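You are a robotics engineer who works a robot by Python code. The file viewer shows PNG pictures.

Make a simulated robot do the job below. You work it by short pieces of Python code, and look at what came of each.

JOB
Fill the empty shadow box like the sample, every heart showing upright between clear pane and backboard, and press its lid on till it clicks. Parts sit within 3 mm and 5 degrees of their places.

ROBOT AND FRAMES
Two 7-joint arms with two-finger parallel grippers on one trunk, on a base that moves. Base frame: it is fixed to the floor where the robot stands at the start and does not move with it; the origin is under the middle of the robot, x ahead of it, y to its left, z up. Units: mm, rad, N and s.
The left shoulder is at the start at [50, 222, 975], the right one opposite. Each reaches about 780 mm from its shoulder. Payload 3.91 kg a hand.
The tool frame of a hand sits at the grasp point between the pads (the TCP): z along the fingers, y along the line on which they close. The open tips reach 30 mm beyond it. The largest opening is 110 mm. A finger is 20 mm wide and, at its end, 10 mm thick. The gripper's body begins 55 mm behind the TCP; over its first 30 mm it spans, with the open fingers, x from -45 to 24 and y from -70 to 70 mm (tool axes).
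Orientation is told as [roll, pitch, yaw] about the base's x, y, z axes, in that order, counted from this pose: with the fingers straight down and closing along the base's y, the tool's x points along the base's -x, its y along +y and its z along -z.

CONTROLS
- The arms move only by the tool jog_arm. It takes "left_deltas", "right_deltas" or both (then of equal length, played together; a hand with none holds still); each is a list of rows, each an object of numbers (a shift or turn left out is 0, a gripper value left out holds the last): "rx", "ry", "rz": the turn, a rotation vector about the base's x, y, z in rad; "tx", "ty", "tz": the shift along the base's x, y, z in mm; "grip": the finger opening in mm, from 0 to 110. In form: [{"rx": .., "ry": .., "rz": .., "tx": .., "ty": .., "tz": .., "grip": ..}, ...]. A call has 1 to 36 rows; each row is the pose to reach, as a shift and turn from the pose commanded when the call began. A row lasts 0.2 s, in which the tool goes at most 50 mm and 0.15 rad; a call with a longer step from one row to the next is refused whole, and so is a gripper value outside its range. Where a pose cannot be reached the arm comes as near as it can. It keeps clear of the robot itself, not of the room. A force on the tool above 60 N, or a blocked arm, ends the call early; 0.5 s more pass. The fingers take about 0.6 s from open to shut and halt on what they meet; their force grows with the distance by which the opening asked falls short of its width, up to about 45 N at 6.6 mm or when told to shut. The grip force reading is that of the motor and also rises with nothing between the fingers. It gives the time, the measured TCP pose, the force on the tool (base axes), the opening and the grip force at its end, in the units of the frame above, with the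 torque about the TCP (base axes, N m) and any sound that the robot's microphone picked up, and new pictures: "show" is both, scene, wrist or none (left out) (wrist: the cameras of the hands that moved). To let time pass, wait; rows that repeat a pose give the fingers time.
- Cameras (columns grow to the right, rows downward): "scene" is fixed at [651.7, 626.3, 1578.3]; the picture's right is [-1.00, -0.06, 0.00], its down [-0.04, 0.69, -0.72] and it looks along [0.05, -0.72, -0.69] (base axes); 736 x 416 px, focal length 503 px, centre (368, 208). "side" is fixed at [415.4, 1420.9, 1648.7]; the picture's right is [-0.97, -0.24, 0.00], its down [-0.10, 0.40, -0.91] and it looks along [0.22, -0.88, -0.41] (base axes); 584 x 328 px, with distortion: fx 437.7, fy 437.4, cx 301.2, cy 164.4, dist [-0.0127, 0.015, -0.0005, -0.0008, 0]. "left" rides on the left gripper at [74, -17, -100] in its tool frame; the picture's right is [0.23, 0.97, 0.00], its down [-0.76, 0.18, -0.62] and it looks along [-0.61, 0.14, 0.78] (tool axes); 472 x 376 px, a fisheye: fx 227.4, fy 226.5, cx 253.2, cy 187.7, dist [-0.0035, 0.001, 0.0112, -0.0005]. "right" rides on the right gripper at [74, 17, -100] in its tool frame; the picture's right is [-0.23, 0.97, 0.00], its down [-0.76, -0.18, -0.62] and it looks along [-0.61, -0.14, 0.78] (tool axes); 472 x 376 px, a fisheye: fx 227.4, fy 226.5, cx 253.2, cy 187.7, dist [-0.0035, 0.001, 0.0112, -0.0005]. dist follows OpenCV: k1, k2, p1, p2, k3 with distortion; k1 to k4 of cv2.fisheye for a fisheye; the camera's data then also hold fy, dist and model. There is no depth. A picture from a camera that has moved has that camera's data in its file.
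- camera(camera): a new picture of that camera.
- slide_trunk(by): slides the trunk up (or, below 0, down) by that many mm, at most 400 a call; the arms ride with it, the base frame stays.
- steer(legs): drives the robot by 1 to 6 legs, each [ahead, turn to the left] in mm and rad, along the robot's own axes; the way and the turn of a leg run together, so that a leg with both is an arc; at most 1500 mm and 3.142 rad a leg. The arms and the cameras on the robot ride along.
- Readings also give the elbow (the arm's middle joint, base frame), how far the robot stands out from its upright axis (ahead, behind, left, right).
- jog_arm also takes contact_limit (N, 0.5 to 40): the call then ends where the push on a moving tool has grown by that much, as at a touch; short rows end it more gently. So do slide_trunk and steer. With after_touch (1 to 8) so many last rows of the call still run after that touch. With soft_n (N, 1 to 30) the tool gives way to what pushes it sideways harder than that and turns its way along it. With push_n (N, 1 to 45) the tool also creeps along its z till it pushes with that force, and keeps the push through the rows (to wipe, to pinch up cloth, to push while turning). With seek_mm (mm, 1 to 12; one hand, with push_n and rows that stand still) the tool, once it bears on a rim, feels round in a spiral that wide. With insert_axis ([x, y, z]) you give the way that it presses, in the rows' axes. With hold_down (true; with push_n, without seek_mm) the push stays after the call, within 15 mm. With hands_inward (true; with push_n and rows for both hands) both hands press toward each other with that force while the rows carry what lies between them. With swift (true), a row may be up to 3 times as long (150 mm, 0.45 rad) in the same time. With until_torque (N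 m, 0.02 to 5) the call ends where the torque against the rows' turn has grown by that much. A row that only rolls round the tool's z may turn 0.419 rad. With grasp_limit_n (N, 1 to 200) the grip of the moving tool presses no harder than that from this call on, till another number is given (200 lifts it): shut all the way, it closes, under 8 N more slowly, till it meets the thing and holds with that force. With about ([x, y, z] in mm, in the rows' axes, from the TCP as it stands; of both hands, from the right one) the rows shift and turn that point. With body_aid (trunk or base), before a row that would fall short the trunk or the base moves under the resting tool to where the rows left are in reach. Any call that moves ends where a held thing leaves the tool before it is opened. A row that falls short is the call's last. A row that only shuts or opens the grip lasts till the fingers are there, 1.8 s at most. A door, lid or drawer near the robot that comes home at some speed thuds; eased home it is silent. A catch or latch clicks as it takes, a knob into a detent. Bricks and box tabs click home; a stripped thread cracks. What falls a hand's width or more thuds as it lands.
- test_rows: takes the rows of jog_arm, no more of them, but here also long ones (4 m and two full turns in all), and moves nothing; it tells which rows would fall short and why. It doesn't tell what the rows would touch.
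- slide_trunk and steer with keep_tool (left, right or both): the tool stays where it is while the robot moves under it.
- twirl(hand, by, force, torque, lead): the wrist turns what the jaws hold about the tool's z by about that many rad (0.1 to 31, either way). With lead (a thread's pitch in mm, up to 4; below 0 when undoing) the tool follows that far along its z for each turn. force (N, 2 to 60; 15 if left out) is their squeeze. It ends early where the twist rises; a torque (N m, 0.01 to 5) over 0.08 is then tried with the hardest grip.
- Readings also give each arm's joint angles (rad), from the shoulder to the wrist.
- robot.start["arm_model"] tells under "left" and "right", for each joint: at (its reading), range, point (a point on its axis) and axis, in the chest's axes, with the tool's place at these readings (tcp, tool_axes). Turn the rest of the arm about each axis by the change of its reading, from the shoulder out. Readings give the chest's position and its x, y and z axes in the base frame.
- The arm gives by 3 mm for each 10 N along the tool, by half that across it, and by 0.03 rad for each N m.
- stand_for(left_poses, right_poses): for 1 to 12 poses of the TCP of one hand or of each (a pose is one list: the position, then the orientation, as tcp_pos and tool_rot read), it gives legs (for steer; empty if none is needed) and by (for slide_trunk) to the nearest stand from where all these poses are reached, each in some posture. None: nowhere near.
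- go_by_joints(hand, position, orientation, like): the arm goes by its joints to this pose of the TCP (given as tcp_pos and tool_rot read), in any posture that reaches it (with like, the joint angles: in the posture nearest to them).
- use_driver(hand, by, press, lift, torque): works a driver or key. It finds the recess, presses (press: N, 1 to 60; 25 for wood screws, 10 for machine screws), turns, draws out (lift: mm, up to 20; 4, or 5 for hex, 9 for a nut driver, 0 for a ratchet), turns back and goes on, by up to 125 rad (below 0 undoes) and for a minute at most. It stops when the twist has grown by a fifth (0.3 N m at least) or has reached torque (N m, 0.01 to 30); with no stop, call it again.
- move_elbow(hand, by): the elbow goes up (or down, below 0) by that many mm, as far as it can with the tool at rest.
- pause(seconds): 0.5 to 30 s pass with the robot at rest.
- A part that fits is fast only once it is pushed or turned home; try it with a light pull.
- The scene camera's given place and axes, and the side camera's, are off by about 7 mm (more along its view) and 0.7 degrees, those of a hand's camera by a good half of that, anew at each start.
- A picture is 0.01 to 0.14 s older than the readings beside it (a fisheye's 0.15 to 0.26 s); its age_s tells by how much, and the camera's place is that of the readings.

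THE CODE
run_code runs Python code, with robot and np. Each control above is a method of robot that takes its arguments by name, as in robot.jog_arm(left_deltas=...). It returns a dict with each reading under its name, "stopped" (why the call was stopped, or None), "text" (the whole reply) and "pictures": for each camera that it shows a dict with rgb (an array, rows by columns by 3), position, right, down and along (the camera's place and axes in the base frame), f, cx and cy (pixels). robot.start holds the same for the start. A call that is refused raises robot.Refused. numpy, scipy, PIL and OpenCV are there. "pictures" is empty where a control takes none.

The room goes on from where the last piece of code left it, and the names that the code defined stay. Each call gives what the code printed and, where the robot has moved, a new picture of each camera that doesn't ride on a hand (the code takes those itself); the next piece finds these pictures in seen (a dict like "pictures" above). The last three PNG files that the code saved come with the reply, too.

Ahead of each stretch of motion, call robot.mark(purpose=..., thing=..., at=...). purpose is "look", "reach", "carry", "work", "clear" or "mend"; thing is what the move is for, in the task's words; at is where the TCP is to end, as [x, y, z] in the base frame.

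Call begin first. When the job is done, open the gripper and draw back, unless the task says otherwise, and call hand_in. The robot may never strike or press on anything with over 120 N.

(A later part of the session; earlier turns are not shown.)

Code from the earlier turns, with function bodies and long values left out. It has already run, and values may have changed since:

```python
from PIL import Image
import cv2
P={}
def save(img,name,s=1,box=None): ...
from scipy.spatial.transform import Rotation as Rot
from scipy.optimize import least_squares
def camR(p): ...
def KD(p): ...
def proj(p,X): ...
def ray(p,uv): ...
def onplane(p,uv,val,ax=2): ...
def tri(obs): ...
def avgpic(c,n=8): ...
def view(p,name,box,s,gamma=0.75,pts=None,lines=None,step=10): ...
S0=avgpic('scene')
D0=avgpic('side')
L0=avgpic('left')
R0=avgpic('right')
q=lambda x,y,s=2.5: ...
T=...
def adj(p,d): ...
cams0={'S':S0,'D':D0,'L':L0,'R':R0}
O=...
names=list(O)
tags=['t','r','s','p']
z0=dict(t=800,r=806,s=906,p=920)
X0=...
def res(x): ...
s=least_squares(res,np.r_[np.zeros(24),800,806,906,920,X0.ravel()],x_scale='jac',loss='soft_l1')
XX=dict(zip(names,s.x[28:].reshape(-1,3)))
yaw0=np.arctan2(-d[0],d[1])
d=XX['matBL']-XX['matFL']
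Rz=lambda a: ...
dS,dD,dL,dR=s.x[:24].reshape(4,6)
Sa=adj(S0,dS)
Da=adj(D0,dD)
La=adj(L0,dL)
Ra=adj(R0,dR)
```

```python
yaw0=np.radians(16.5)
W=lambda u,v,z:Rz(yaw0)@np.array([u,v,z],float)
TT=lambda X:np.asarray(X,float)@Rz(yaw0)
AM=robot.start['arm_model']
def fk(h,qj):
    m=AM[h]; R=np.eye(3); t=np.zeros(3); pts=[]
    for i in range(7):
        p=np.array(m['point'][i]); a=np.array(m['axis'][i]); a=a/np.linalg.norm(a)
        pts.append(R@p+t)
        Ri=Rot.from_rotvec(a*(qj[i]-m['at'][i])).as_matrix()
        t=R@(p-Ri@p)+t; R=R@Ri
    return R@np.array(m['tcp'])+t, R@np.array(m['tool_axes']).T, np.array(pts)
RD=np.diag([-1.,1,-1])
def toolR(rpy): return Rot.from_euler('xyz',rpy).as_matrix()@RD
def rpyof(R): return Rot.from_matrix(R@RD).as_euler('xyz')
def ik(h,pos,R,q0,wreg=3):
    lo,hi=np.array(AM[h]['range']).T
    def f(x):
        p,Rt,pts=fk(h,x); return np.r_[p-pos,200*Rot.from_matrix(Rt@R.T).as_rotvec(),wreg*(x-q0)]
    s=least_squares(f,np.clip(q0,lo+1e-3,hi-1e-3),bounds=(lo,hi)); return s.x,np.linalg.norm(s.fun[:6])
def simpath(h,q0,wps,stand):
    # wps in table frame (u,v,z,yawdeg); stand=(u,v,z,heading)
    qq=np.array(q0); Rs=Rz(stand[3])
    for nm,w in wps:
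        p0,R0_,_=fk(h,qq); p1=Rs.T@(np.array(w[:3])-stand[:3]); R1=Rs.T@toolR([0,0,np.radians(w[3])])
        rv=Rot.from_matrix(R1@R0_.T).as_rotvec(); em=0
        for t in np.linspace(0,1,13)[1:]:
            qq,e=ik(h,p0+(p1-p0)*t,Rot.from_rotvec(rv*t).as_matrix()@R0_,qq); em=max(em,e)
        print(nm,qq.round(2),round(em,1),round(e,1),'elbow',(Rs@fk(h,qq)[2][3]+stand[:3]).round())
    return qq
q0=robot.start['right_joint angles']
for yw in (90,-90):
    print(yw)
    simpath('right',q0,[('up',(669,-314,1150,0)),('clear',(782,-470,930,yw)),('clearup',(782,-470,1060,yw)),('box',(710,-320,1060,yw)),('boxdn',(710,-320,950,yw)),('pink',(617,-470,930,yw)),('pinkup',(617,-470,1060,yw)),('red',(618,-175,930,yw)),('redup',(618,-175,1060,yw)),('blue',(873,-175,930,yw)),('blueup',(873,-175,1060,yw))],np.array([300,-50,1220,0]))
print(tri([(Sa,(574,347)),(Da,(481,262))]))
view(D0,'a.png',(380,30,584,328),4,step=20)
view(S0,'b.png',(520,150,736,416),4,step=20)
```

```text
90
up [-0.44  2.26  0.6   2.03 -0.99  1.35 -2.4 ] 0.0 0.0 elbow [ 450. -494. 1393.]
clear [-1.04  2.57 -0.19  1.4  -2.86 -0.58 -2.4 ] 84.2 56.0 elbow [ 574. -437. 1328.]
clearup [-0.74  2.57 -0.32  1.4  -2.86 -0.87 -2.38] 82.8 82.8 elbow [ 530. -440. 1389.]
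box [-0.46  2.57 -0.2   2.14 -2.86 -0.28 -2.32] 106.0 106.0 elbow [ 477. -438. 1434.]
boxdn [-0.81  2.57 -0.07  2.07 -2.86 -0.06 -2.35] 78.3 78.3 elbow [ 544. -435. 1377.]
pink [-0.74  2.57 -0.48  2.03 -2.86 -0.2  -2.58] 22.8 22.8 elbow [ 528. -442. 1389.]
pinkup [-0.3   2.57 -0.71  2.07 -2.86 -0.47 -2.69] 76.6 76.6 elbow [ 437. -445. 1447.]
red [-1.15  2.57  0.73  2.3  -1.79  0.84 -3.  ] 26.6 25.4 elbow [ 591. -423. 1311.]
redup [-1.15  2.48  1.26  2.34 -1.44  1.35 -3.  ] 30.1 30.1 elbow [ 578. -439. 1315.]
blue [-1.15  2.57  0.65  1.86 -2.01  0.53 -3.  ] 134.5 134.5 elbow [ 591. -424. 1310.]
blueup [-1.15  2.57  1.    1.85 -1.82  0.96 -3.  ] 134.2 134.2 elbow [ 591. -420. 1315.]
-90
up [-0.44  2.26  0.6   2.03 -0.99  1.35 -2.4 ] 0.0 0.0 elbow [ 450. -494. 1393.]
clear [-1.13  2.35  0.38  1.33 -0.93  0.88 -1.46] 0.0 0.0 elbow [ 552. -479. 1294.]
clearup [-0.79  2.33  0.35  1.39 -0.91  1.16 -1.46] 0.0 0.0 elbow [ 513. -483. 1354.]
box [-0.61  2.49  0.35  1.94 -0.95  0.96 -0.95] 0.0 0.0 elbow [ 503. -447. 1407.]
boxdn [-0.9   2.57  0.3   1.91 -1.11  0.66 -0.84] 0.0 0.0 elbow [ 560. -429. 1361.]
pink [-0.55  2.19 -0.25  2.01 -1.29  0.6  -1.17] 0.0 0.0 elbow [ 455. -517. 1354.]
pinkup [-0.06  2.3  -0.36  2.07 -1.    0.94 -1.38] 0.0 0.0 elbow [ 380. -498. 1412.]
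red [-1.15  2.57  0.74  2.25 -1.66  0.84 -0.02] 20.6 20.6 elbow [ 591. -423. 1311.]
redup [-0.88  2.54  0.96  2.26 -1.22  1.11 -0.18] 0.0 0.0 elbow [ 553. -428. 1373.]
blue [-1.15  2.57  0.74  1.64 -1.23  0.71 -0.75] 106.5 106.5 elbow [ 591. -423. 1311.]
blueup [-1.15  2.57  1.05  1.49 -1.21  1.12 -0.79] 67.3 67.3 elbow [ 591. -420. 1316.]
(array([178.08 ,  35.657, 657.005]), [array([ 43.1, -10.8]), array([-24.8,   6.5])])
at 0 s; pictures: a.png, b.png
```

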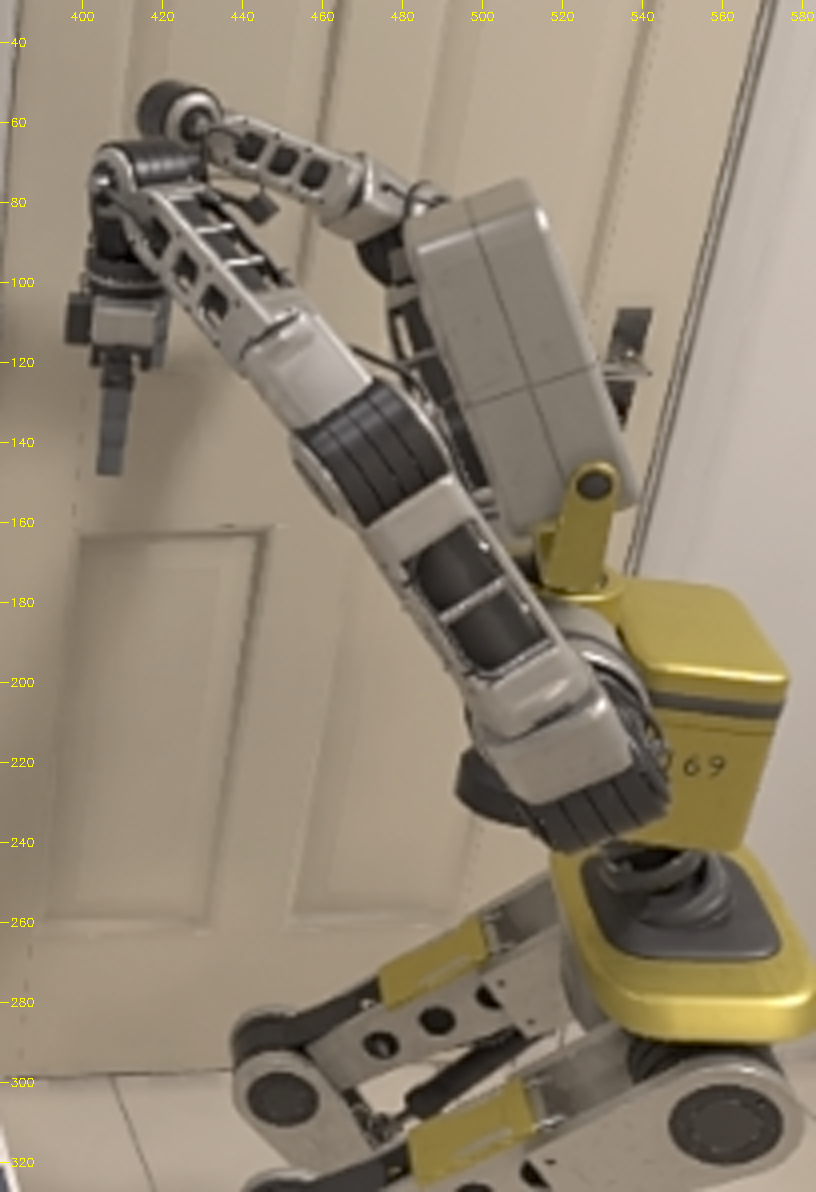

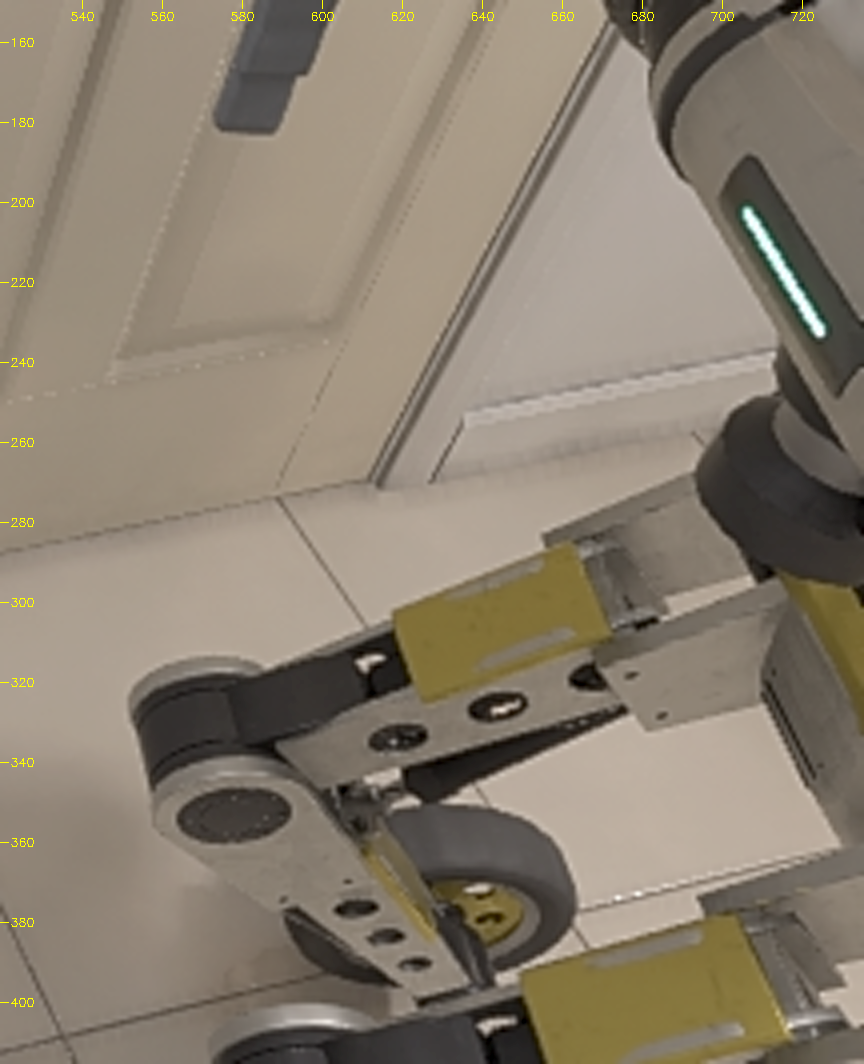

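```python
lo,hi=np.array(AM['right']['range']).T
def best(pos,R,stand,qi=(0.6,0.9,-0.5,1.6,-1.2,1.4,-0.8)):
    Rs=Rz(stand[3]); p1=Rs.T@(np.array(pos)-stand[:3]); R1=Rs.T@R
    def f(x):
        p,Rt,pts=fk('right',x); m=(x-(lo+hi)/2)/((hi-lo)/2)
        return np.r_[p-p1,200*Rot.from_matrix(Rt@R1.T).as_rotvec(),3*m**3]
    s=least_squares(f,qi,bounds=(lo,hi)); return s.x,np.linalg.norm(s.fun[:6]),(Rs@fk('right',s.x)[2][3]+stand[:3])
RB=toolR([0,0,-np.pi/2])
for h in (0,10,20):
    c=np.array([370,-180,0])-Rz(np.radians(h))@[50,-222,0]; st=np.array([c[0],c[1],1225,np.radians(h)]); print(h,st)
    for nm,p in [('clear',(782,-498,927)),('clearup',(782,-498,1055)),('box',(710,-339,1055)),('boxdn',(710,-339,950)),('pink',(617,-498,927)),('pinkup',(617,-498,1055)),('red',(618,-180,927)),('redup',(618,-180,1055)),('blue',(873,-180,927))]:
        x,e,el=best(p,RB,st); print(' ',nm,x.round(2),round(e,1),el.round())
    x,e,el=best((740,-398,1020),toolR([0,-np.radians(40),0]),st); print('  look',x.round(2),round(e,1),el.round())
    for t in np.linspace(0,1,6):
        p,Rt,pts=fk('right',np.array(q0)*(1-t)+x*t); Rs=Rz(st[3]); print('     ',(Rs@p+st[:3]).round(),(Rs@pts[3]+st[:3]).round(),(Rs@Rt[:,2]).round(2))
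poses=[list(W(*p))+[0,0,yaw0-np.pi/2] for p in [(782,-498,927),(617,-498,1055),(618,-180,1055),(873,-180,927),(710,-339,1055)]]
print(robot.stand_for(right_poses=poses)['text'])
print(robot.stand_for(right_poses=poses+[list(W(970,-125,840))+[0,0,yaw0-np.pi/2]])['text'])
```

```text
0 [ 320.   42. 1225.    0.]
  clear [ 1.26  1.14 -1.48  1.01 -1.58  1.34 -1.7 ] 0.0 [ 507. -442. 1183.]
  clearup [ 1.67  1.19 -1.65  1.1  -1.54  1.6  -1.67] 0.0 [ 497. -450. 1236.]
  box [ 1.62  1.36 -1.56  1.89 -1.54  1.62 -1.04] 0.0 [ 452. -467. 1229.]
  boxdn [ 1.2   1.33 -1.43  1.85 -1.72  1.39 -1.04] 0.0 [ 456. -464. 1195.]
  pink [ 0.15  1.78 -0.74  1.7  -1.4   0.97 -1.59] 0.0 [ 377. -474. 1276.]
  pinkup [ 0.38  1.98 -0.69  1.76 -1.23  1.25 -1.65] 0.0 [ 344. -458. 1331.]
  red [ 1.2   1.13 -1.61  2.32 -1.95  1.41 -0.34] 0.1 [ 506. -440. 1171.]
  redup [ 1.76  1.16 -1.69  2.4  -1.48  1.55 -0.34] 0.1 [ 504. -445. 1248.]
  blue [ 1.41  0.56 -1.67  1.14 -1.62  1.35 -0.98] 0.0 [ 629. -321. 1182.]
  look [-0.01  1.97 -0.5   2.06 -2.09  0.35 -2.24] 0.0 [ 389. -459. 1330.]
      [ 689. -222. 1400.] [ 454. -336. 1465.] [ 0. -0. -1.]
      [ 744. -316. 1337.] [ 439. -367. 1447.] [ 0.2  -0.15 -0.97]
      [ 771. -404. 1268.] [ 424. -396. 1424.] [ 0.33 -0.31 -0.89]
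      [ 778. -457. 1190.] [ 411. -421. 1396.] [ 0.45 -0.37 -0.82]
      [ 769. -457. 1103.] [ 399. -442. 1365.] [ 0.57 -0.27 -0.78]
      [ 740. -398. 1020.] [ 389. -459. 1330.] [ 0.64  0.   -0.77]
10 [ 282.21    29.945 1225.       0.175]
  clear [ 1.14  1.3  -1.37  1.01 -1.55  1.32 -1.7 ] 0.0 [ 508. -442. 1188.]
  clearup [ 1.61  1.37 -1.54  1.1  -1.59  1.63 -1.67] 0.0 [ 498. -450. 1228.]
  box [ 1.26  1.53 -1.18  1.89 -1.56  1.65 -1.04] 0.0 [ 452. -467. 1223.]
  boxdn [ 0.9   1.49 -1.15  1.85 -1.69  1.35 -1.04] 0.0 [ 458. -464. 1206.]
  pink [ 0.37  1.91 -1.12  1.7  -1.27  0.85 -1.63] 0.0 [ 399. -467. 1303.]
  pinkup [ 0.69  2.07 -1.03  1.76 -1.23  1.25 -1.65] 0.0 [ 344. -458. 1331.]
  red [ 1.06  1.29 -1.47  2.32 -1.94  1.39 -0.33] 0.1 [ 508. -440. 1177.]
  redup [ 1.66  1.34 -1.58  2.4  -1.5   1.61 -0.33] 0.1 [ 506. -446. 1233.]
  blue [ 1.39  0.73 -1.63  1.14 -1.62  1.35 -0.98] 0.0 [ 629. -321. 1182.]
  look [ 0.34  2.01 -0.9   2.06 -2.11  0.33 -2.19] 0.0 [ 393. -456. 1336.]
      [ 691. -166. 1400.] [ 480. -319. 1465.] [ 0. -0. -1.]
      [ 756. -270. 1347.] [ 456. -353. 1452.] [ 0.24 -0.15 -0.96]
      [ 786. -376. 1285.] [ 434. -386. 1431.] [ 0.38 -0.32 -0.87]
      [ 790. -446. 1207.] [ 415. -414. 1404.] [ 0.49 -0.38 -0.79]
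      [ 775. -456. 1113.] [ 401. -438. 1372.] [ 0.59 -0.28 -0.76]
      [ 740. -398. 1020.] [ 393. -456. 1336.] [ 0.64  0.   -0.77]
20 [ 247.087   11.511 1225.       0.349]
  clear [ 0.85  1.46 -1.15  1.01 -1.47  1.28 -1.7 ] 0.0 [ 511. -442. 1198.]
  clearup [ 1.24  1.54 -1.14  1.1  -1.62  1.65 -1.67] 0.0 [ 498. -450. 1224.]
  box [ 0.25  1.97 -0.51  1.89 -1.26  1.24 -1.11] 0.0 [ 456. -445. 1333.]
  boxdn [ 0.04  1.8  -0.52  1.85 -1.47  1.05 -1.04] 0.0 [ 484. -450. 1282.]
  pink [ 0.46  2.02 -1.37  1.7  -1.12  0.73 -1.69] 0.0 [ 422. -456. 1326.]
  pinkup [ 0.89  2.2  -1.26  1.76 -1.23  1.25 -1.65] 0.0 [ 344. -458. 1330.]
  red [ 0.82  1.44 -1.24  2.32 -1.93  1.34 -0.31] 0.1 [ 514. -439. 1191.]
  redup [ 1.36  1.51 -1.27  2.4  -1.51  1.64 -0.33] 0.1 [ 506. -445. 1223.]
  blue [ 1.36  0.9  -1.59  1.14 -1.62  1.35 -0.97] 0.0 [ 630. -321. 1182.]
  look [ 0.6   2.1  -1.22  2.06 -2.13  0.31 -2.16] 0.0 [ 395. -454. 1341.]
      [ 684. -111. 1400.] [ 502. -297. 1465.] [ 0. -0. -1.]
      [ 763. -218. 1355.] [ 473. -337. 1457.] [ 0.28 -0.14 -0.95]
      [ 801. -339. 1301.] [ 446. -374. 1439.] [ 0.44 -0.31 -0.85]
      [ 804. -426. 1224.] [ 423. -407. 1412.] [ 0.53 -0.38 -0.76]
      [ 784. -449. 1123.] [ 406. -434. 1378.] [ 0.61 -0.28 -0.74]
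      [ 740. -398. 1020.] [ 395. -454. 1341.] [ 0.64  0.   -0.77]
legs: [[0.0, 0.197], [382.4, 0.0], [0.0, 0.065]]
by: 0.0
legs: [[0.0, 0.197], [382.4, 0.0], [0.0, 0.326]]
by: 0.0
at 0 s; pictures: scene, side
```

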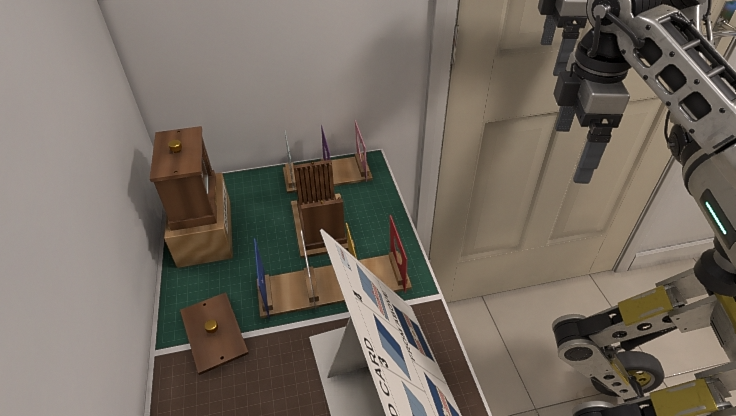

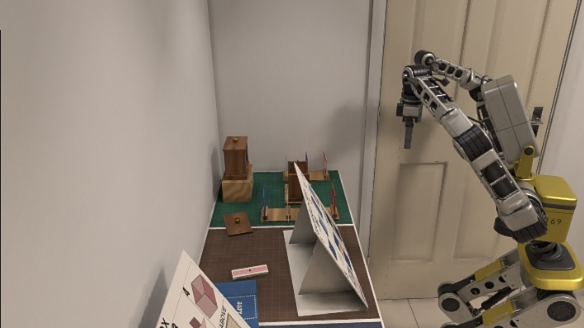

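```python
robot.mark(purpose='reach',thing='clear pane and the sheets in the racks',at=[float(v) for v in W(690,-166,1350)])
r=robot.slide_trunk(by=200); print(r['stopped'])
r=robot.steer(legs=[[85,0.46],[201,0]]); print(r['text'])
print(TT(r['chest position']),TT(r['right_tcp_pos']),TT(r['left_tcp_pos']))
R1=avgpic('right',4); L1=avgpic('left',4)
save(R1['rgb'],'r.png',2.5); save(L1['rgb'],'l.png',2.5)
```

```text
None
time_s: 6.2
left_tcp_pos: [604.9, 320.7, 1356.1]
left_tool_rot: [-0.001, 0.0, 0.466]
left_ft_force: [-0.4, -0.9, 0.1]
left_wrist_torque: [0.02, 0.03, 0.03]
left_finger_gap: 110.0
left_gripper_force: 0.1
left_joint angles: [2.494, 0.075, -1.817, 0.897, 2.416, -2.012, 0.901]
left_elbow: [370.6, 415.0, 1411.5]
right_tcp_pos: [709.0, 38.4, 1350.1]
right_tool_rot: [0.001, 0.0, 0.467]
right_ft_force: [0.3, -0.6, 0.4]
right_wrist_torque: [-0.01, 0.02, -0.01]
right_finger_gap: 109.6
right_gripper_force: 0.0
right_joint angles: [-0.281, 2.545, 0.803, 1.328, -0.672, 1.962, -2.642]
right_elbow: [550.4, -168.0, 1416.3]
trunk travel left (down, up): [-417.0, 65.0]
robot x, y, heading: [263.0, 106.0, 0.463]
stands out: [450.0, 293.0, 296.0, 452.0]
chest position: [260.1, 109.8, 1175.1]
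chest axes: [[0.8931, 0.4498, -0.0004], [-0.4498, 0.8931, 0.0], [0.0004, 0.0002, 1.0]]
[ 280.574   31.406 1175.1  ] [ 690.709 -164.548 1350.1  ] [ 671.074  135.693 1356.1  ]
at 6 s; pictures: scene, side, r.png, l.png
```

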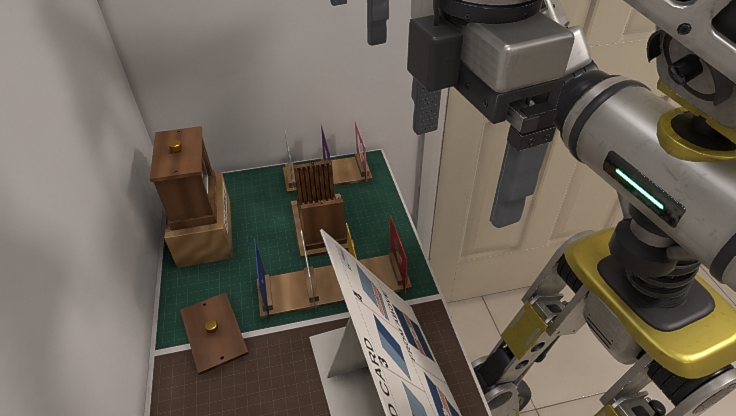

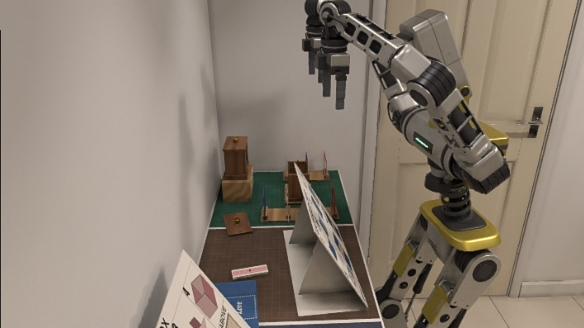

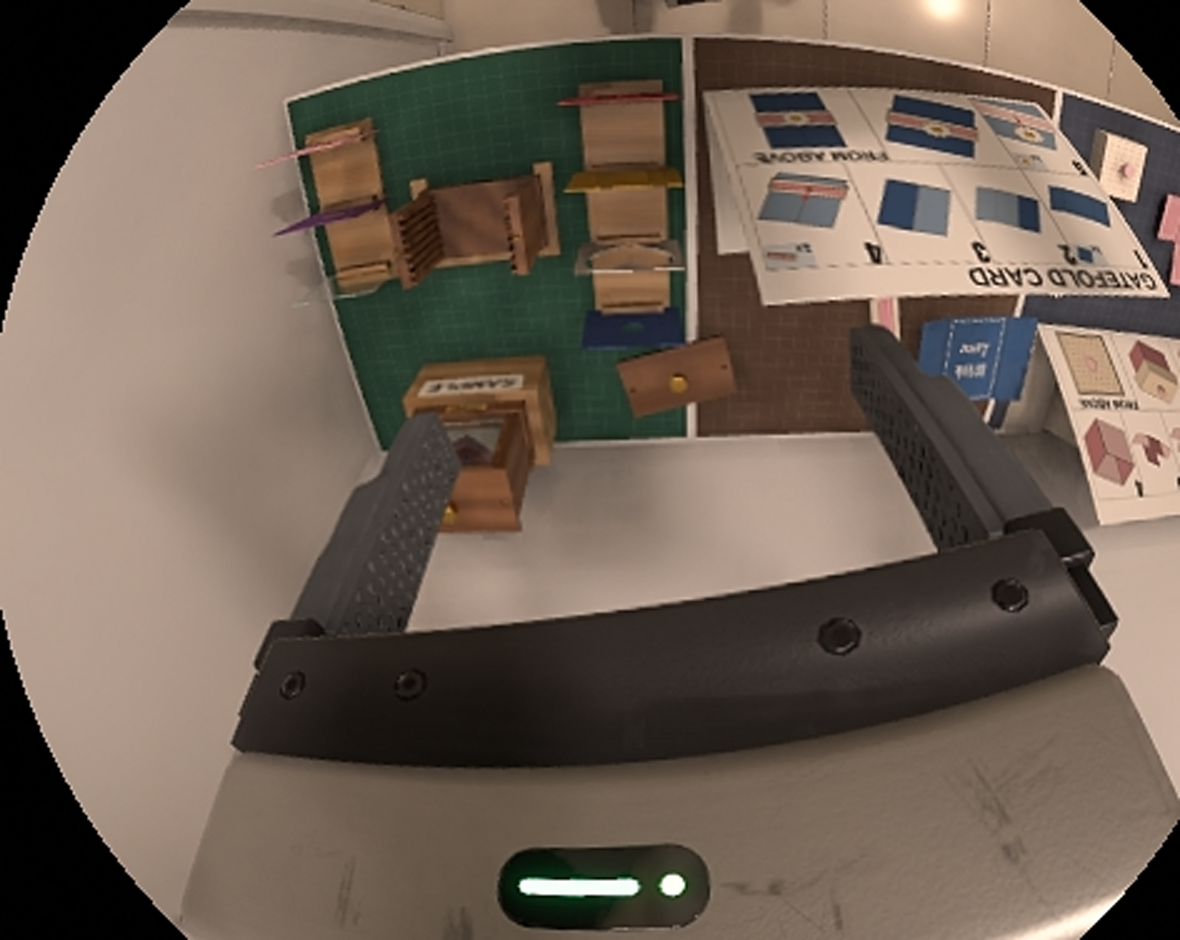

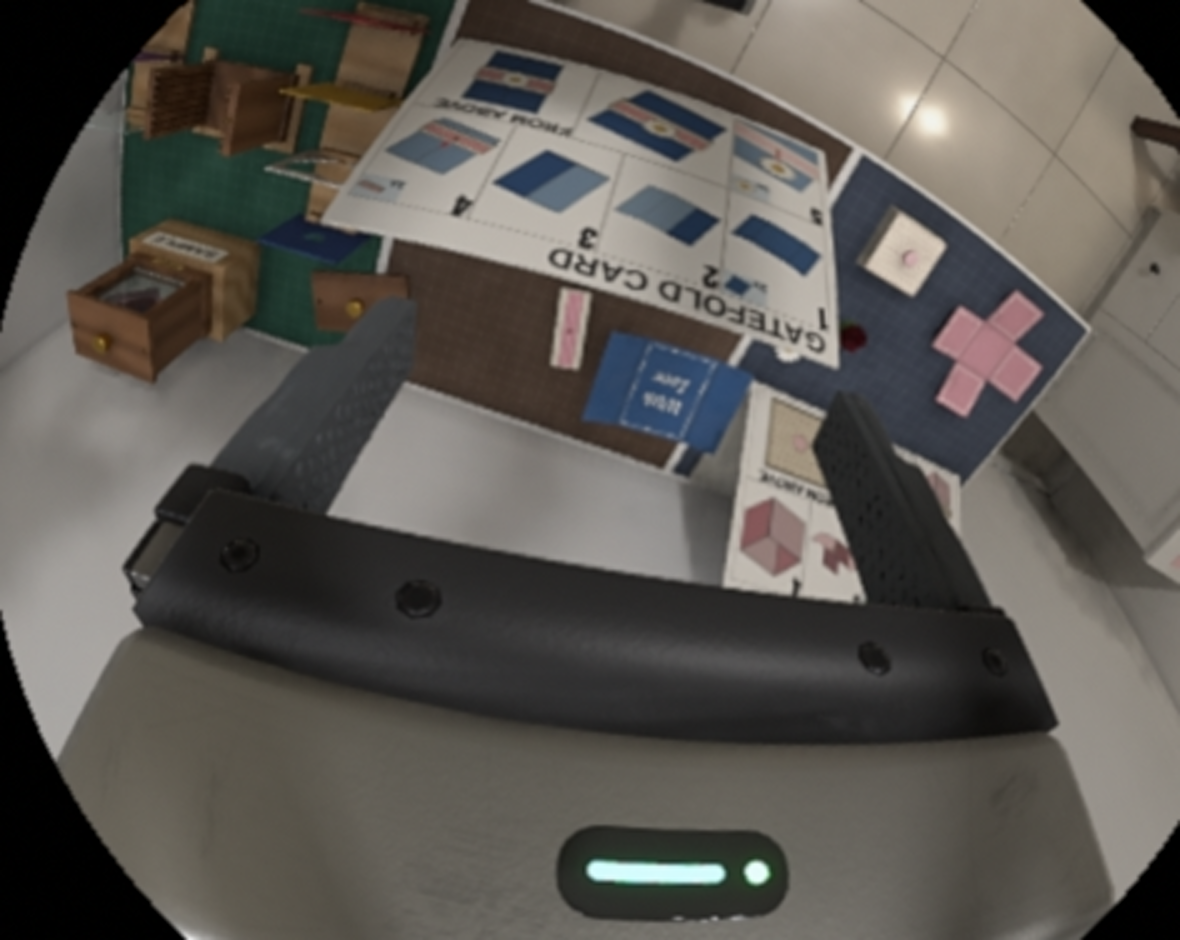

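```python
view(R1,'a.png',(95,10,305,220),6)
view(L1,'b.png',(20,0,190,160),7)
last=r
def stand_now(r):
    c=TT(r['chest position']); return np.array([c[0],c[1],c[2],np.arctan2(r['chest axes'][0][1],r['chest axes'][0][0])-yaw0])
st=stand_now(r)
Rl=toolR([0,-np.radians(36),np.radians(-10)]); pl=np.array([720,-410,1010.])
Rs=Rz(st[3])
for qi in [(1.2,1.6,-1.5,2,-2,1,-2),(1.0,1.9,-1.4,2,-2,.6,-2),(0.5,1.5,-.8,2,-2,1,-2)]:
    x,e=ik('right',Rs.T@(pl-st[:3]),Rs.T@Rl,np.array(qi),wreg=1); print(x,e)
    for t in np.linspace(0,1,6):
        p,Rt,pts=fk('right',np.array(q0)*(1-t)+x*t); print('     ',(Rs@p+st[:3]).round(),(Rs@pts[3]+st[:3]).round(),(Rs@pts[5]+st[:3]).round(),(Rs@Rt[:,2]).round(2))
def cur(r,h='right'): return np.array(r[h+'_tcp_pos']),toolR(r[h+'_tool_rot'])
def row(p0,R0_,p,R,g=None):
    rv=Rot.from_matrix(R@R0_.T).as_rotvec(); d=p-p0
    o=dict(tx=float(d[0]),ty=float(d[1]),tz=float(d[2]),rx=float(rv[0]),ry=float(rv[1]),rz=float(rv[2]))
    if g is not None:o['grip']=float(g)
    return o
p0,R0_=cur(r)
RY=Rz(yaw0)
wps=[(pl,Rl)]+[(p,RB) for p in [(782,-498,1010),(782,-498,927),(782,-498,1055),(710,-339,1055),(710,-339,950),(787,-185,1000),(787,-185,927),(873,-185,927),(618,-185,927),(618,-185,1055),(617,-498,927)]]
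print(robot.test_rows(right_deltas=[row(p0,R0_,W(*p),RY@R) for p,R in wps])['text'])
```

```text
[ 1.266  1.942 -1.393  2.121 -1.927  0.904 -2.44 ] 0.005800877660022981
      [ 690. -163. 1350.] [ 480. -316. 1415.] [ 690. -163. 1540.] [ 0. -0. -1.]
      [ 708. -299. 1329.] [ 415. -363. 1405.] [ 666. -270. 1512.] [ 0.22 -0.15 -0.96]
      [ 696. -422. 1275.] [ 363. -405. 1369.] [ 638. -369. 1448.] [ 0.3  -0.28 -0.91]
      [ 684. -491. 1186.] [ 331. -439. 1316.] [ 617. -430. 1352.] [ 0.35 -0.32 -0.88]
      [ 694. -486. 1086.] [ 322. -461. 1257.] [ 610. -435. 1249.] [ 0.45 -0.27 -0.85]
      [ 720. -410. 1010.] [ 337. -473. 1205.] [ 610. -391. 1164.] [ 0.58 -0.1  -0.81]
[ 0.994  1.971 -1.203  2.121 -1.901  0.801 -2.391] 0.005782543508140725
      [ 690. -163. 1350.] [ 480. -316. 1415.] [ 690. -163. 1540.] [ 0. -0. -1.]
      [ 718. -285. 1321.] [ 427. -359. 1405.] [ 678. -258. 1505.] [ 0.21 -0.15 -0.97]
      [ 718. -400. 1268.] [ 382. -398. 1376.] [ 659. -347. 1441.] [ 0.31 -0.28 -0.91]
      [ 709. -470. 1187.] [ 352. -431. 1333.] [ 639. -407. 1351.] [ 0.37 -0.33 -0.87]
      [ 711. -474. 1092.] [ 338. -454. 1284.] [ 623. -421. 1252.] [ 0.46 -0.28 -0.84]
      [ 720. -410. 1010.] [ 342. -469. 1235.] [ 610. -391. 1164.] [ 0.58 -0.1  -0.81]
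[ 0.661  2.044 -0.995  2.121 -1.873  0.647 -2.315] 0.008984842497854318
      [ 690. -163. 1350.] [ 480. -316. 1415.] [ 690. -163. 1540.] [ 0. -0. -1.]
      [ 732. -267. 1310.] [ 441. -353. 1406.] [ 692. -241. 1494.] [ 0.21 -0.14 -0.97]
      [ 745. -371. 1257.] [ 407. -387. 1385.] [ 684. -319. 1429.] [ 0.32 -0.28 -0.9 ]
      [ 741. -442. 1184.] [ 379. -416. 1355.] [ 665. -377. 1345.] [ 0.4  -0.34 -0.85]
      [ 732. -457. 1095.] [ 361. -440. 1317.] [ 640. -402. 1252.] [ 0.49 -0.29 -0.82]
      [ 720. -410. 1010.] [ 353. -458. 1277.] [ 610. -391. 1164.] [ 0.58 -0.1  -0.81]
every row is in reach
at 6 s; pictures: scene, side, a.png, b.png
```

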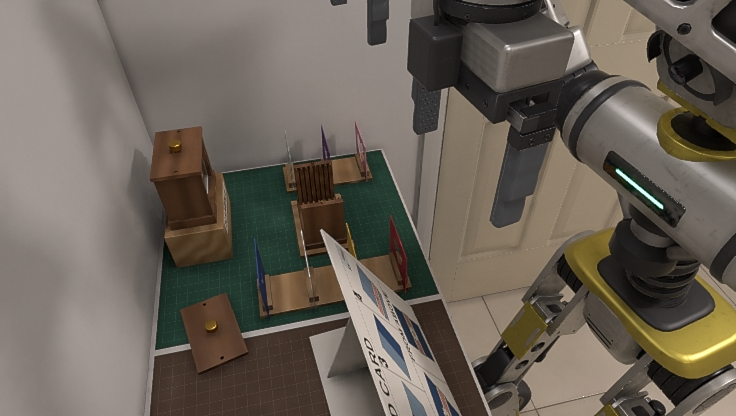

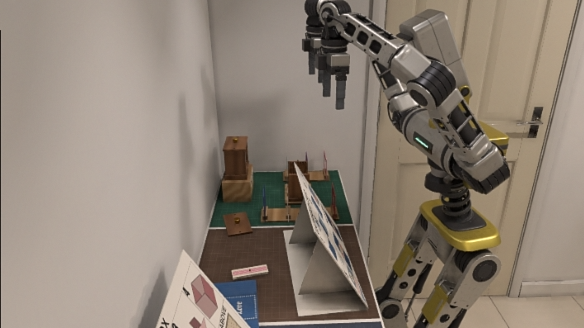

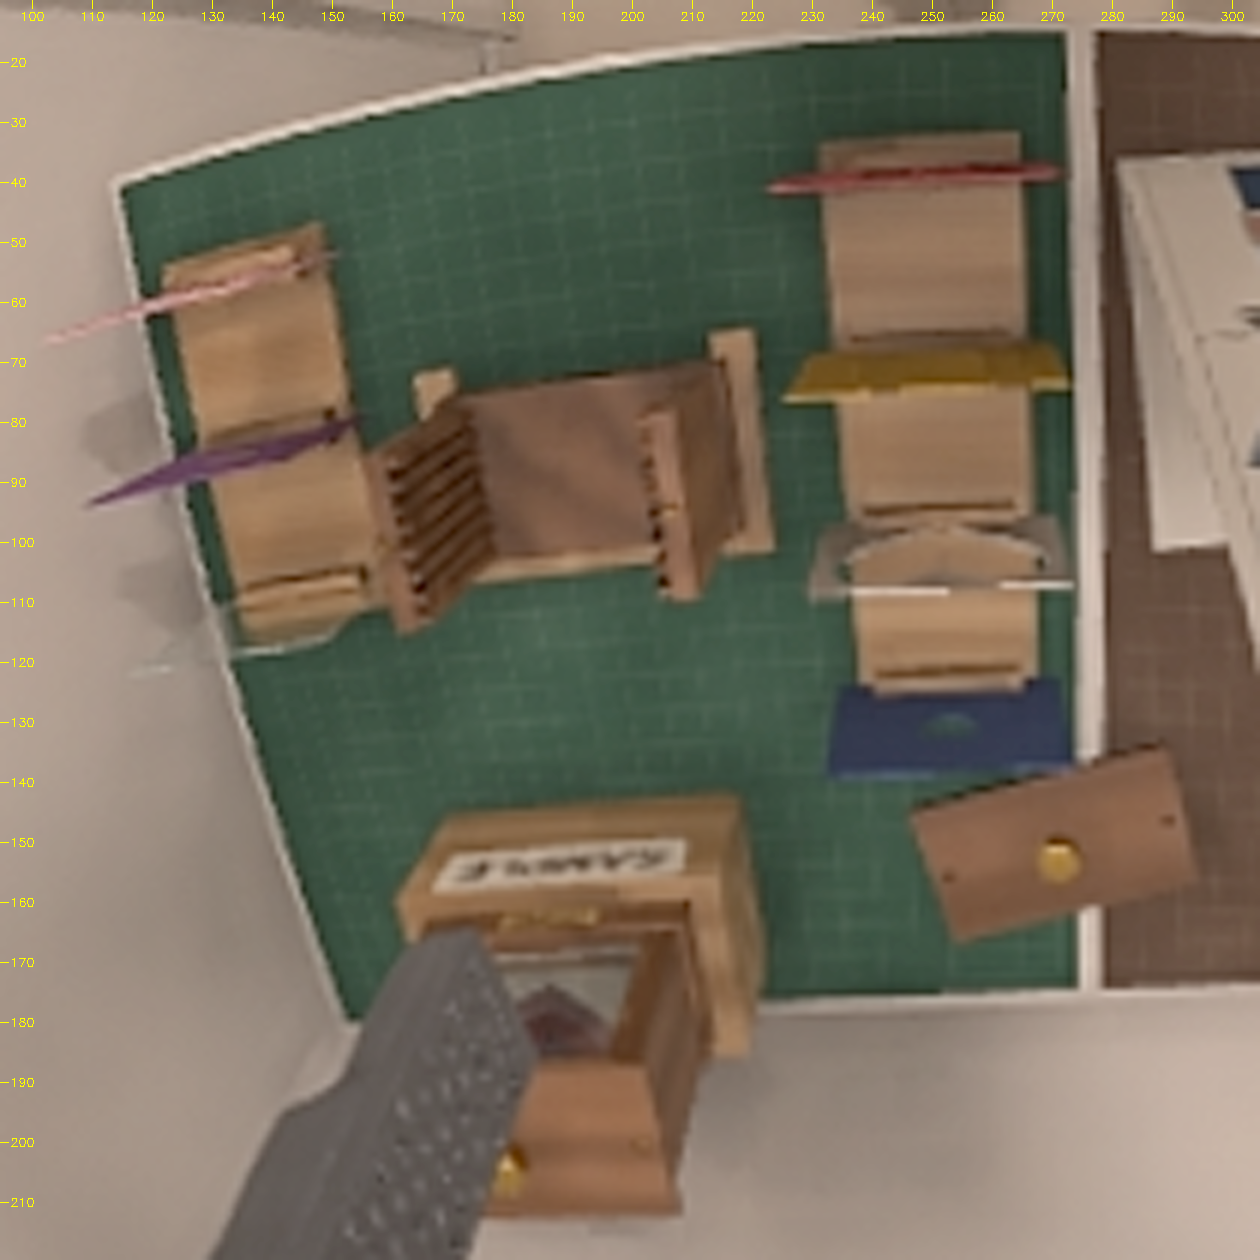

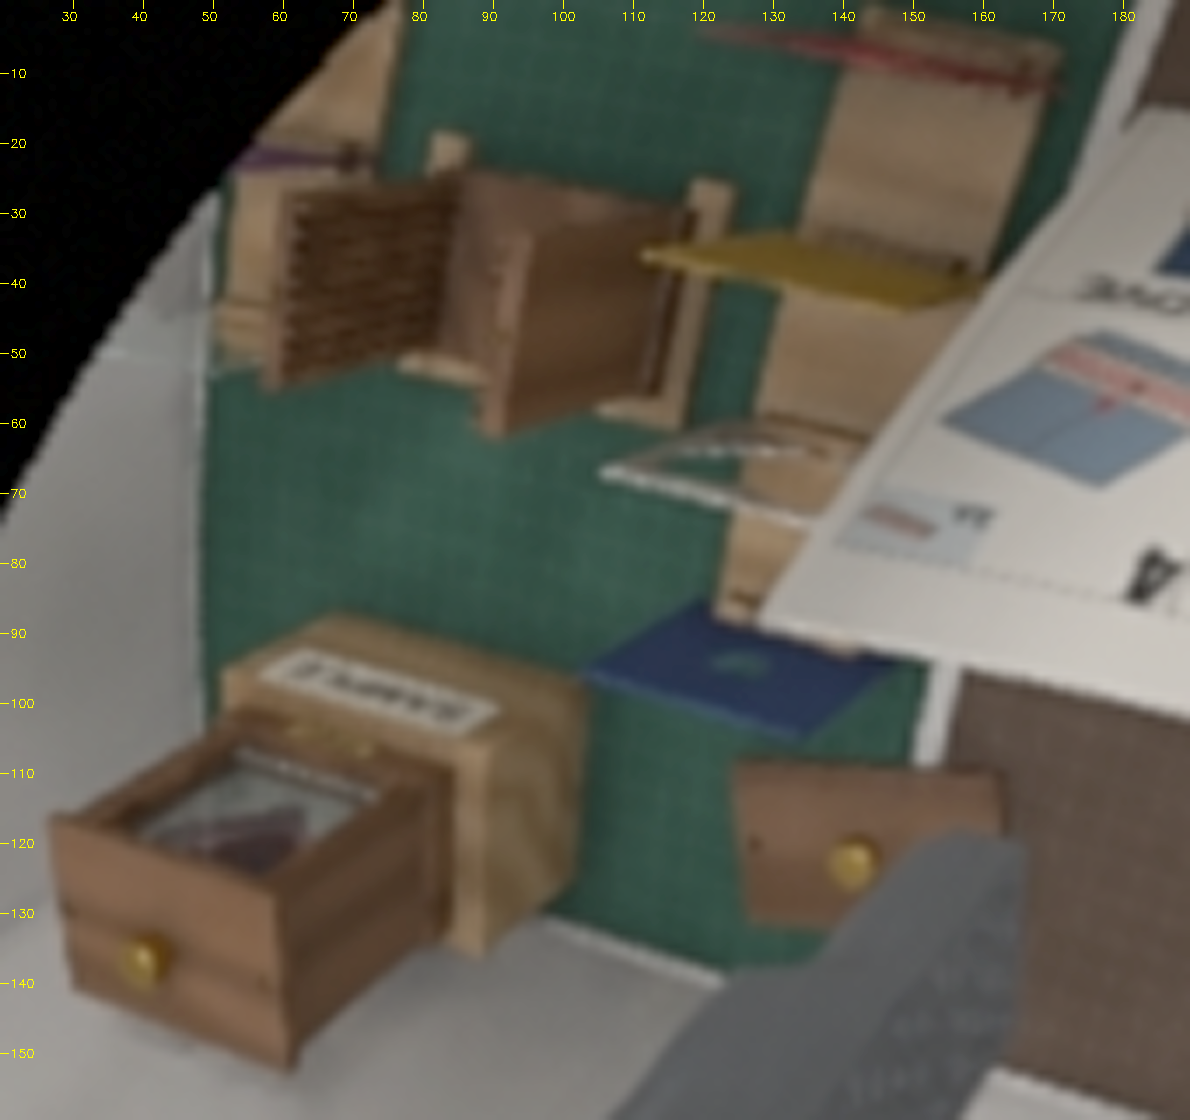

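```python
from scipy.spatial.transform import Slerp
from scipy.ndimage import gaussian_filter1d
CMD=list(cur(last))   # commanded pose, base frame
def plan(wps,v=38,w=0.12,grip=None,blend=0,acc=3):
    # wps: list of (pos in table frame, R in table frame)
    ps=[CMD[0]]+[W(*p) for p,R in wps]; Rs_=Rot.from_matrix([CMD[1]]+[RY@R for p,R in wps])
    L=[max(np.linalg.norm(ps[i+1]-ps[i])/v,(Rs_[i+1]*Rs_[i].inv()).magnitude()/w,1e-3) for i in range(len(wps))]
    s=np.r_[0,np.cumsum(L)]; ss=np.linspace(0,s[-1],600)
    Pp=np.array([np.interp(ss,s,np.array(ps)[:,k]) for k in range(3)]).T
    Rv=(Slerp(s,Rs_)(ss)*Rs_[0].inv()).as_rotvec()
    A=np.c_[Pp,Rv]
    if blend:
        sg=blend/v/(ss[1]); n=min(599,int(4*sg)+1)
        E=np.r_[2*A[0]-A[n:0:-1],A,2*A[-1]-A[-2:-n-2:-1]]
        A=gaussian_filter1d(E,sg,axis=0)[n:n+600]
    n=1
    while True:
        k=np.arange(n); sp=np.minimum(1,np.minimum(k+1,n-k)/(acc+0.))
        if sp.sum()>=s[-1]: break
        n+=1
    t=np.cumsum(sp)/sp.sum()*s[-1]
    rows=[]
    for ti in t:
        a=np.array([np.interp(ti,ss,A[:,k]) for k in range(6)])
        rows.append(row(CMD[0],CMD[1],a[:3],Rot.from_rotvec(a[3:]).as_matrix()@CMD[1],grip))
    rows[-1]=row(CMD[0],CMD[1],ps[-1],Rs_[-1].as_matrix(),grip)
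    return rows,ps[-1],Rs_[-1].as_matrix()
def tcpT(r=None):
    p,R=cur(r or last); return TT(p),RY.T@R
def rep(r):
    p,R=tcpT(r)
    print('t',r['time_s'],'stop',r['stopped'],'| tcp',p.round(1),'rpy',np.degrees(Rot.from_matrix(R@RB.T).as_rotvec()).round(2),'F',TT(r['right_ft_force']).round(1),'M',TT(r['right_wrist_torque']).round(2),'gap',r['right_finger_gap'],r['right_gripper_force'])
    std=('time_s','left_','right_tcp','right_tool','right_ft_force:','right_wrist_torque','right_finger','right_gripper','right_joint','right_elbow','trunk travel','robot x','stands out','chest')
    print('   q',r['right_joint angles'],'elbow',TT(r['right_elbow']).round(),'chest',TT(r['chest position']).round(1))
    for l in r['text'].split('\n'):
        if not l.startswith(std): print('   >>',l)
def go(wps,v=38,w=0.12,grip=None,blend=0,acc=3,**kw):
    global last
    rows,p,R=plan(wps,v,w,grip,blend,acc)
    assert len(rows)<=36,len(rows)
    t=robot.test_rows(right_deltas=rows)['text']
    assert t.startswith('every row is in reach'),t
    last=robot.jog_arm(right_deltas=rows,**kw); rep(last)
    if last['stopped']: CMD[:]=cur(last)
    else: CMD[:]=[p,R]
    return last
def mark(pur,thing,p): robot.mark(purpose=pur,thing=thing,at=[round(float(v),1) for v in W(*p)])
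PIC={}
def snap(name,n=6):
    p=avgpic('right',n); p['tcp']=cur(last); p['gap']=last['right_finger_gap']; PIC[name]=p; return p
R1['tcp']=cur(last); PIC['R1']=R1; R0['tcp']=cur(robot.start); PIC['R0']=R0
pl=(705,-405,1025); Rl=toolR([0,-np.radians(32),np.radians(-12)])
mark('look','sample shadow box, on the way to the clear pane',pl)
go([(pl,Rl)],grip=70)
p=snap('R2'); save(p['rgb'],'r.png',2.5)
```

```text
t 9.3 stop None | tcp [ 706.8 -406.4 1026.7] rpy [-27.02 -21.58  75.79] F [ 0.3 -0.2 -0.9] M [-0.01 -0.03 -0.01] gap 70.2 0.0
   q [-0.396, 0.993, 0.864, 2.15, -2.133, 1.662, -2.714] elbow [ 369. -441. 1032.] chest [ 281.8   31.4 1174.4]
   >> right joints allow a turn about the tool's z of: [5.934, -0.349]
at 9 s; pictures: scene, side, r.png
```

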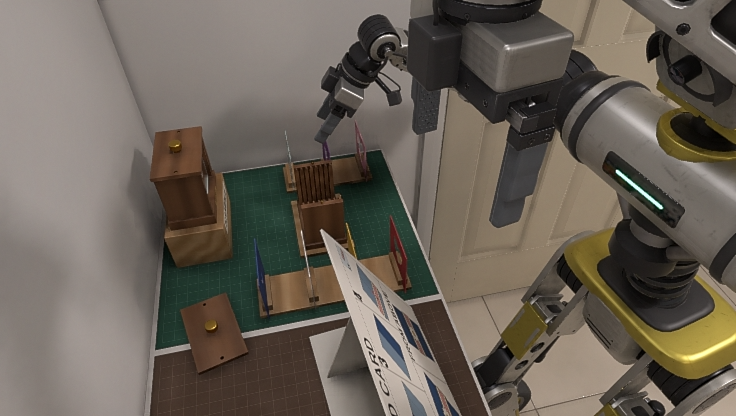

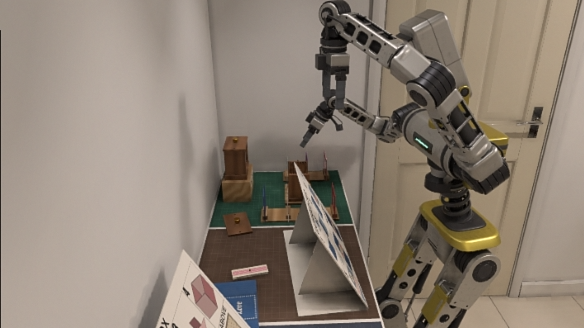

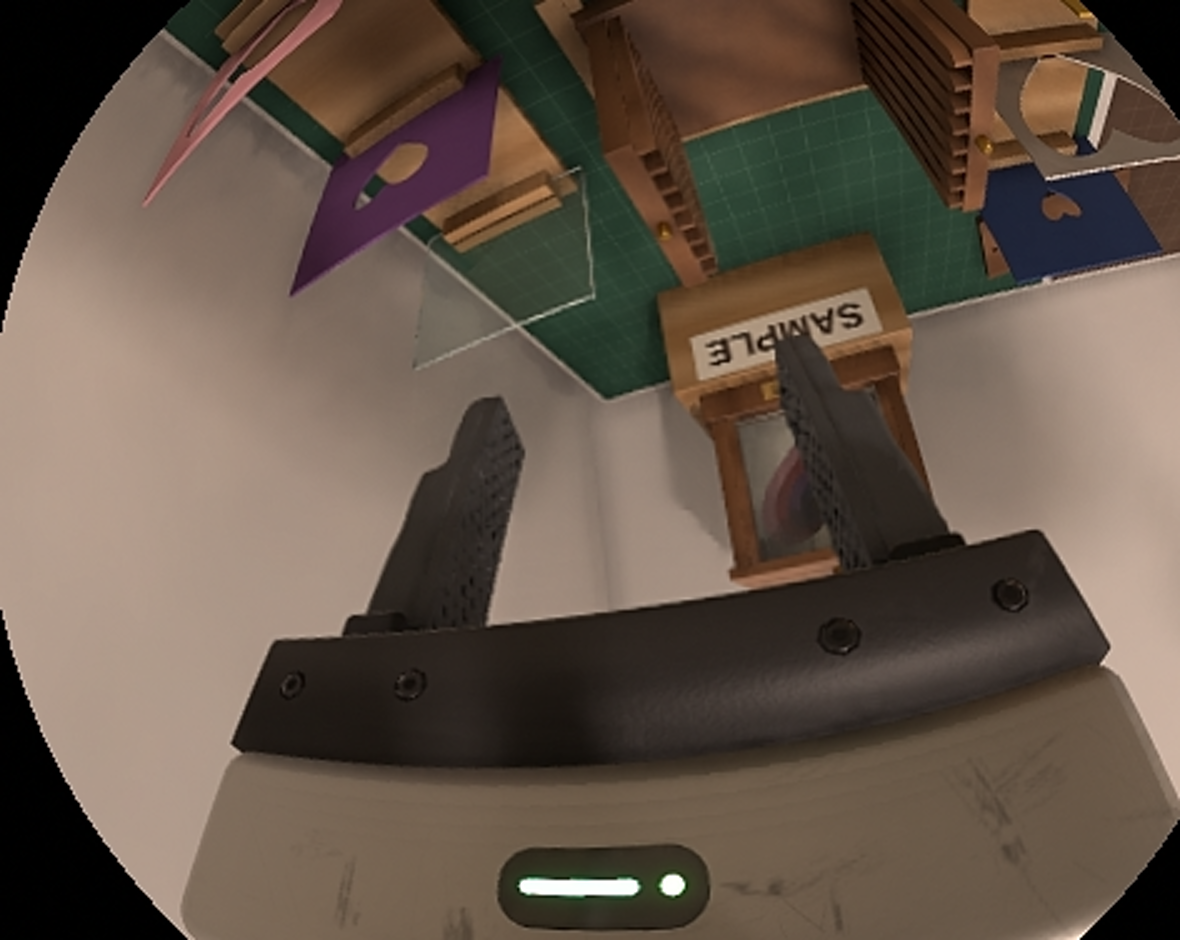

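```python
pl=(745,-415,1015); Rl=toolR([0,-np.radians(32),np.radians(-17)])
mark('look','sample shadow box, on the way to the clear pane',pl)
go([(pl,Rl)],grip=24,v=25)
p=snap('R3',10); save(p['rgb'],'r.png',2.5)
a=p['rgbf'][110:260,280:420][::-1,::-1]; a=cv2.resize(a,None,fx=7,fy=7,interpolation=cv2.INTER_CUBIC); Image.fromarray(np.clip(a*1.9,0,255).astype(np.uint8)).save('a.png')
view(PIC['R2'],'b.png',(205,0,472,130),5)
```

```text
t 10.5 stop None | tcp [ 746.9 -414.1 1014. ] rpy [-27.55 -20.05  71.02] F [0.1 0.7 0.4] M [ 0.01 -0.   -0.03] gap 23.9 0.1
   q [-0.325, 1.117, 0.67, 2.009, -2.178, 1.552, -2.585] elbow [ 397. -450. 1058.] chest [ 281.9   31.2 1174.4]
   >> right joints allow a turn about the tool's z of: [6.109, -0.524]
at 11 s; pictures: scene, side, r.png, a.png, b.png
```

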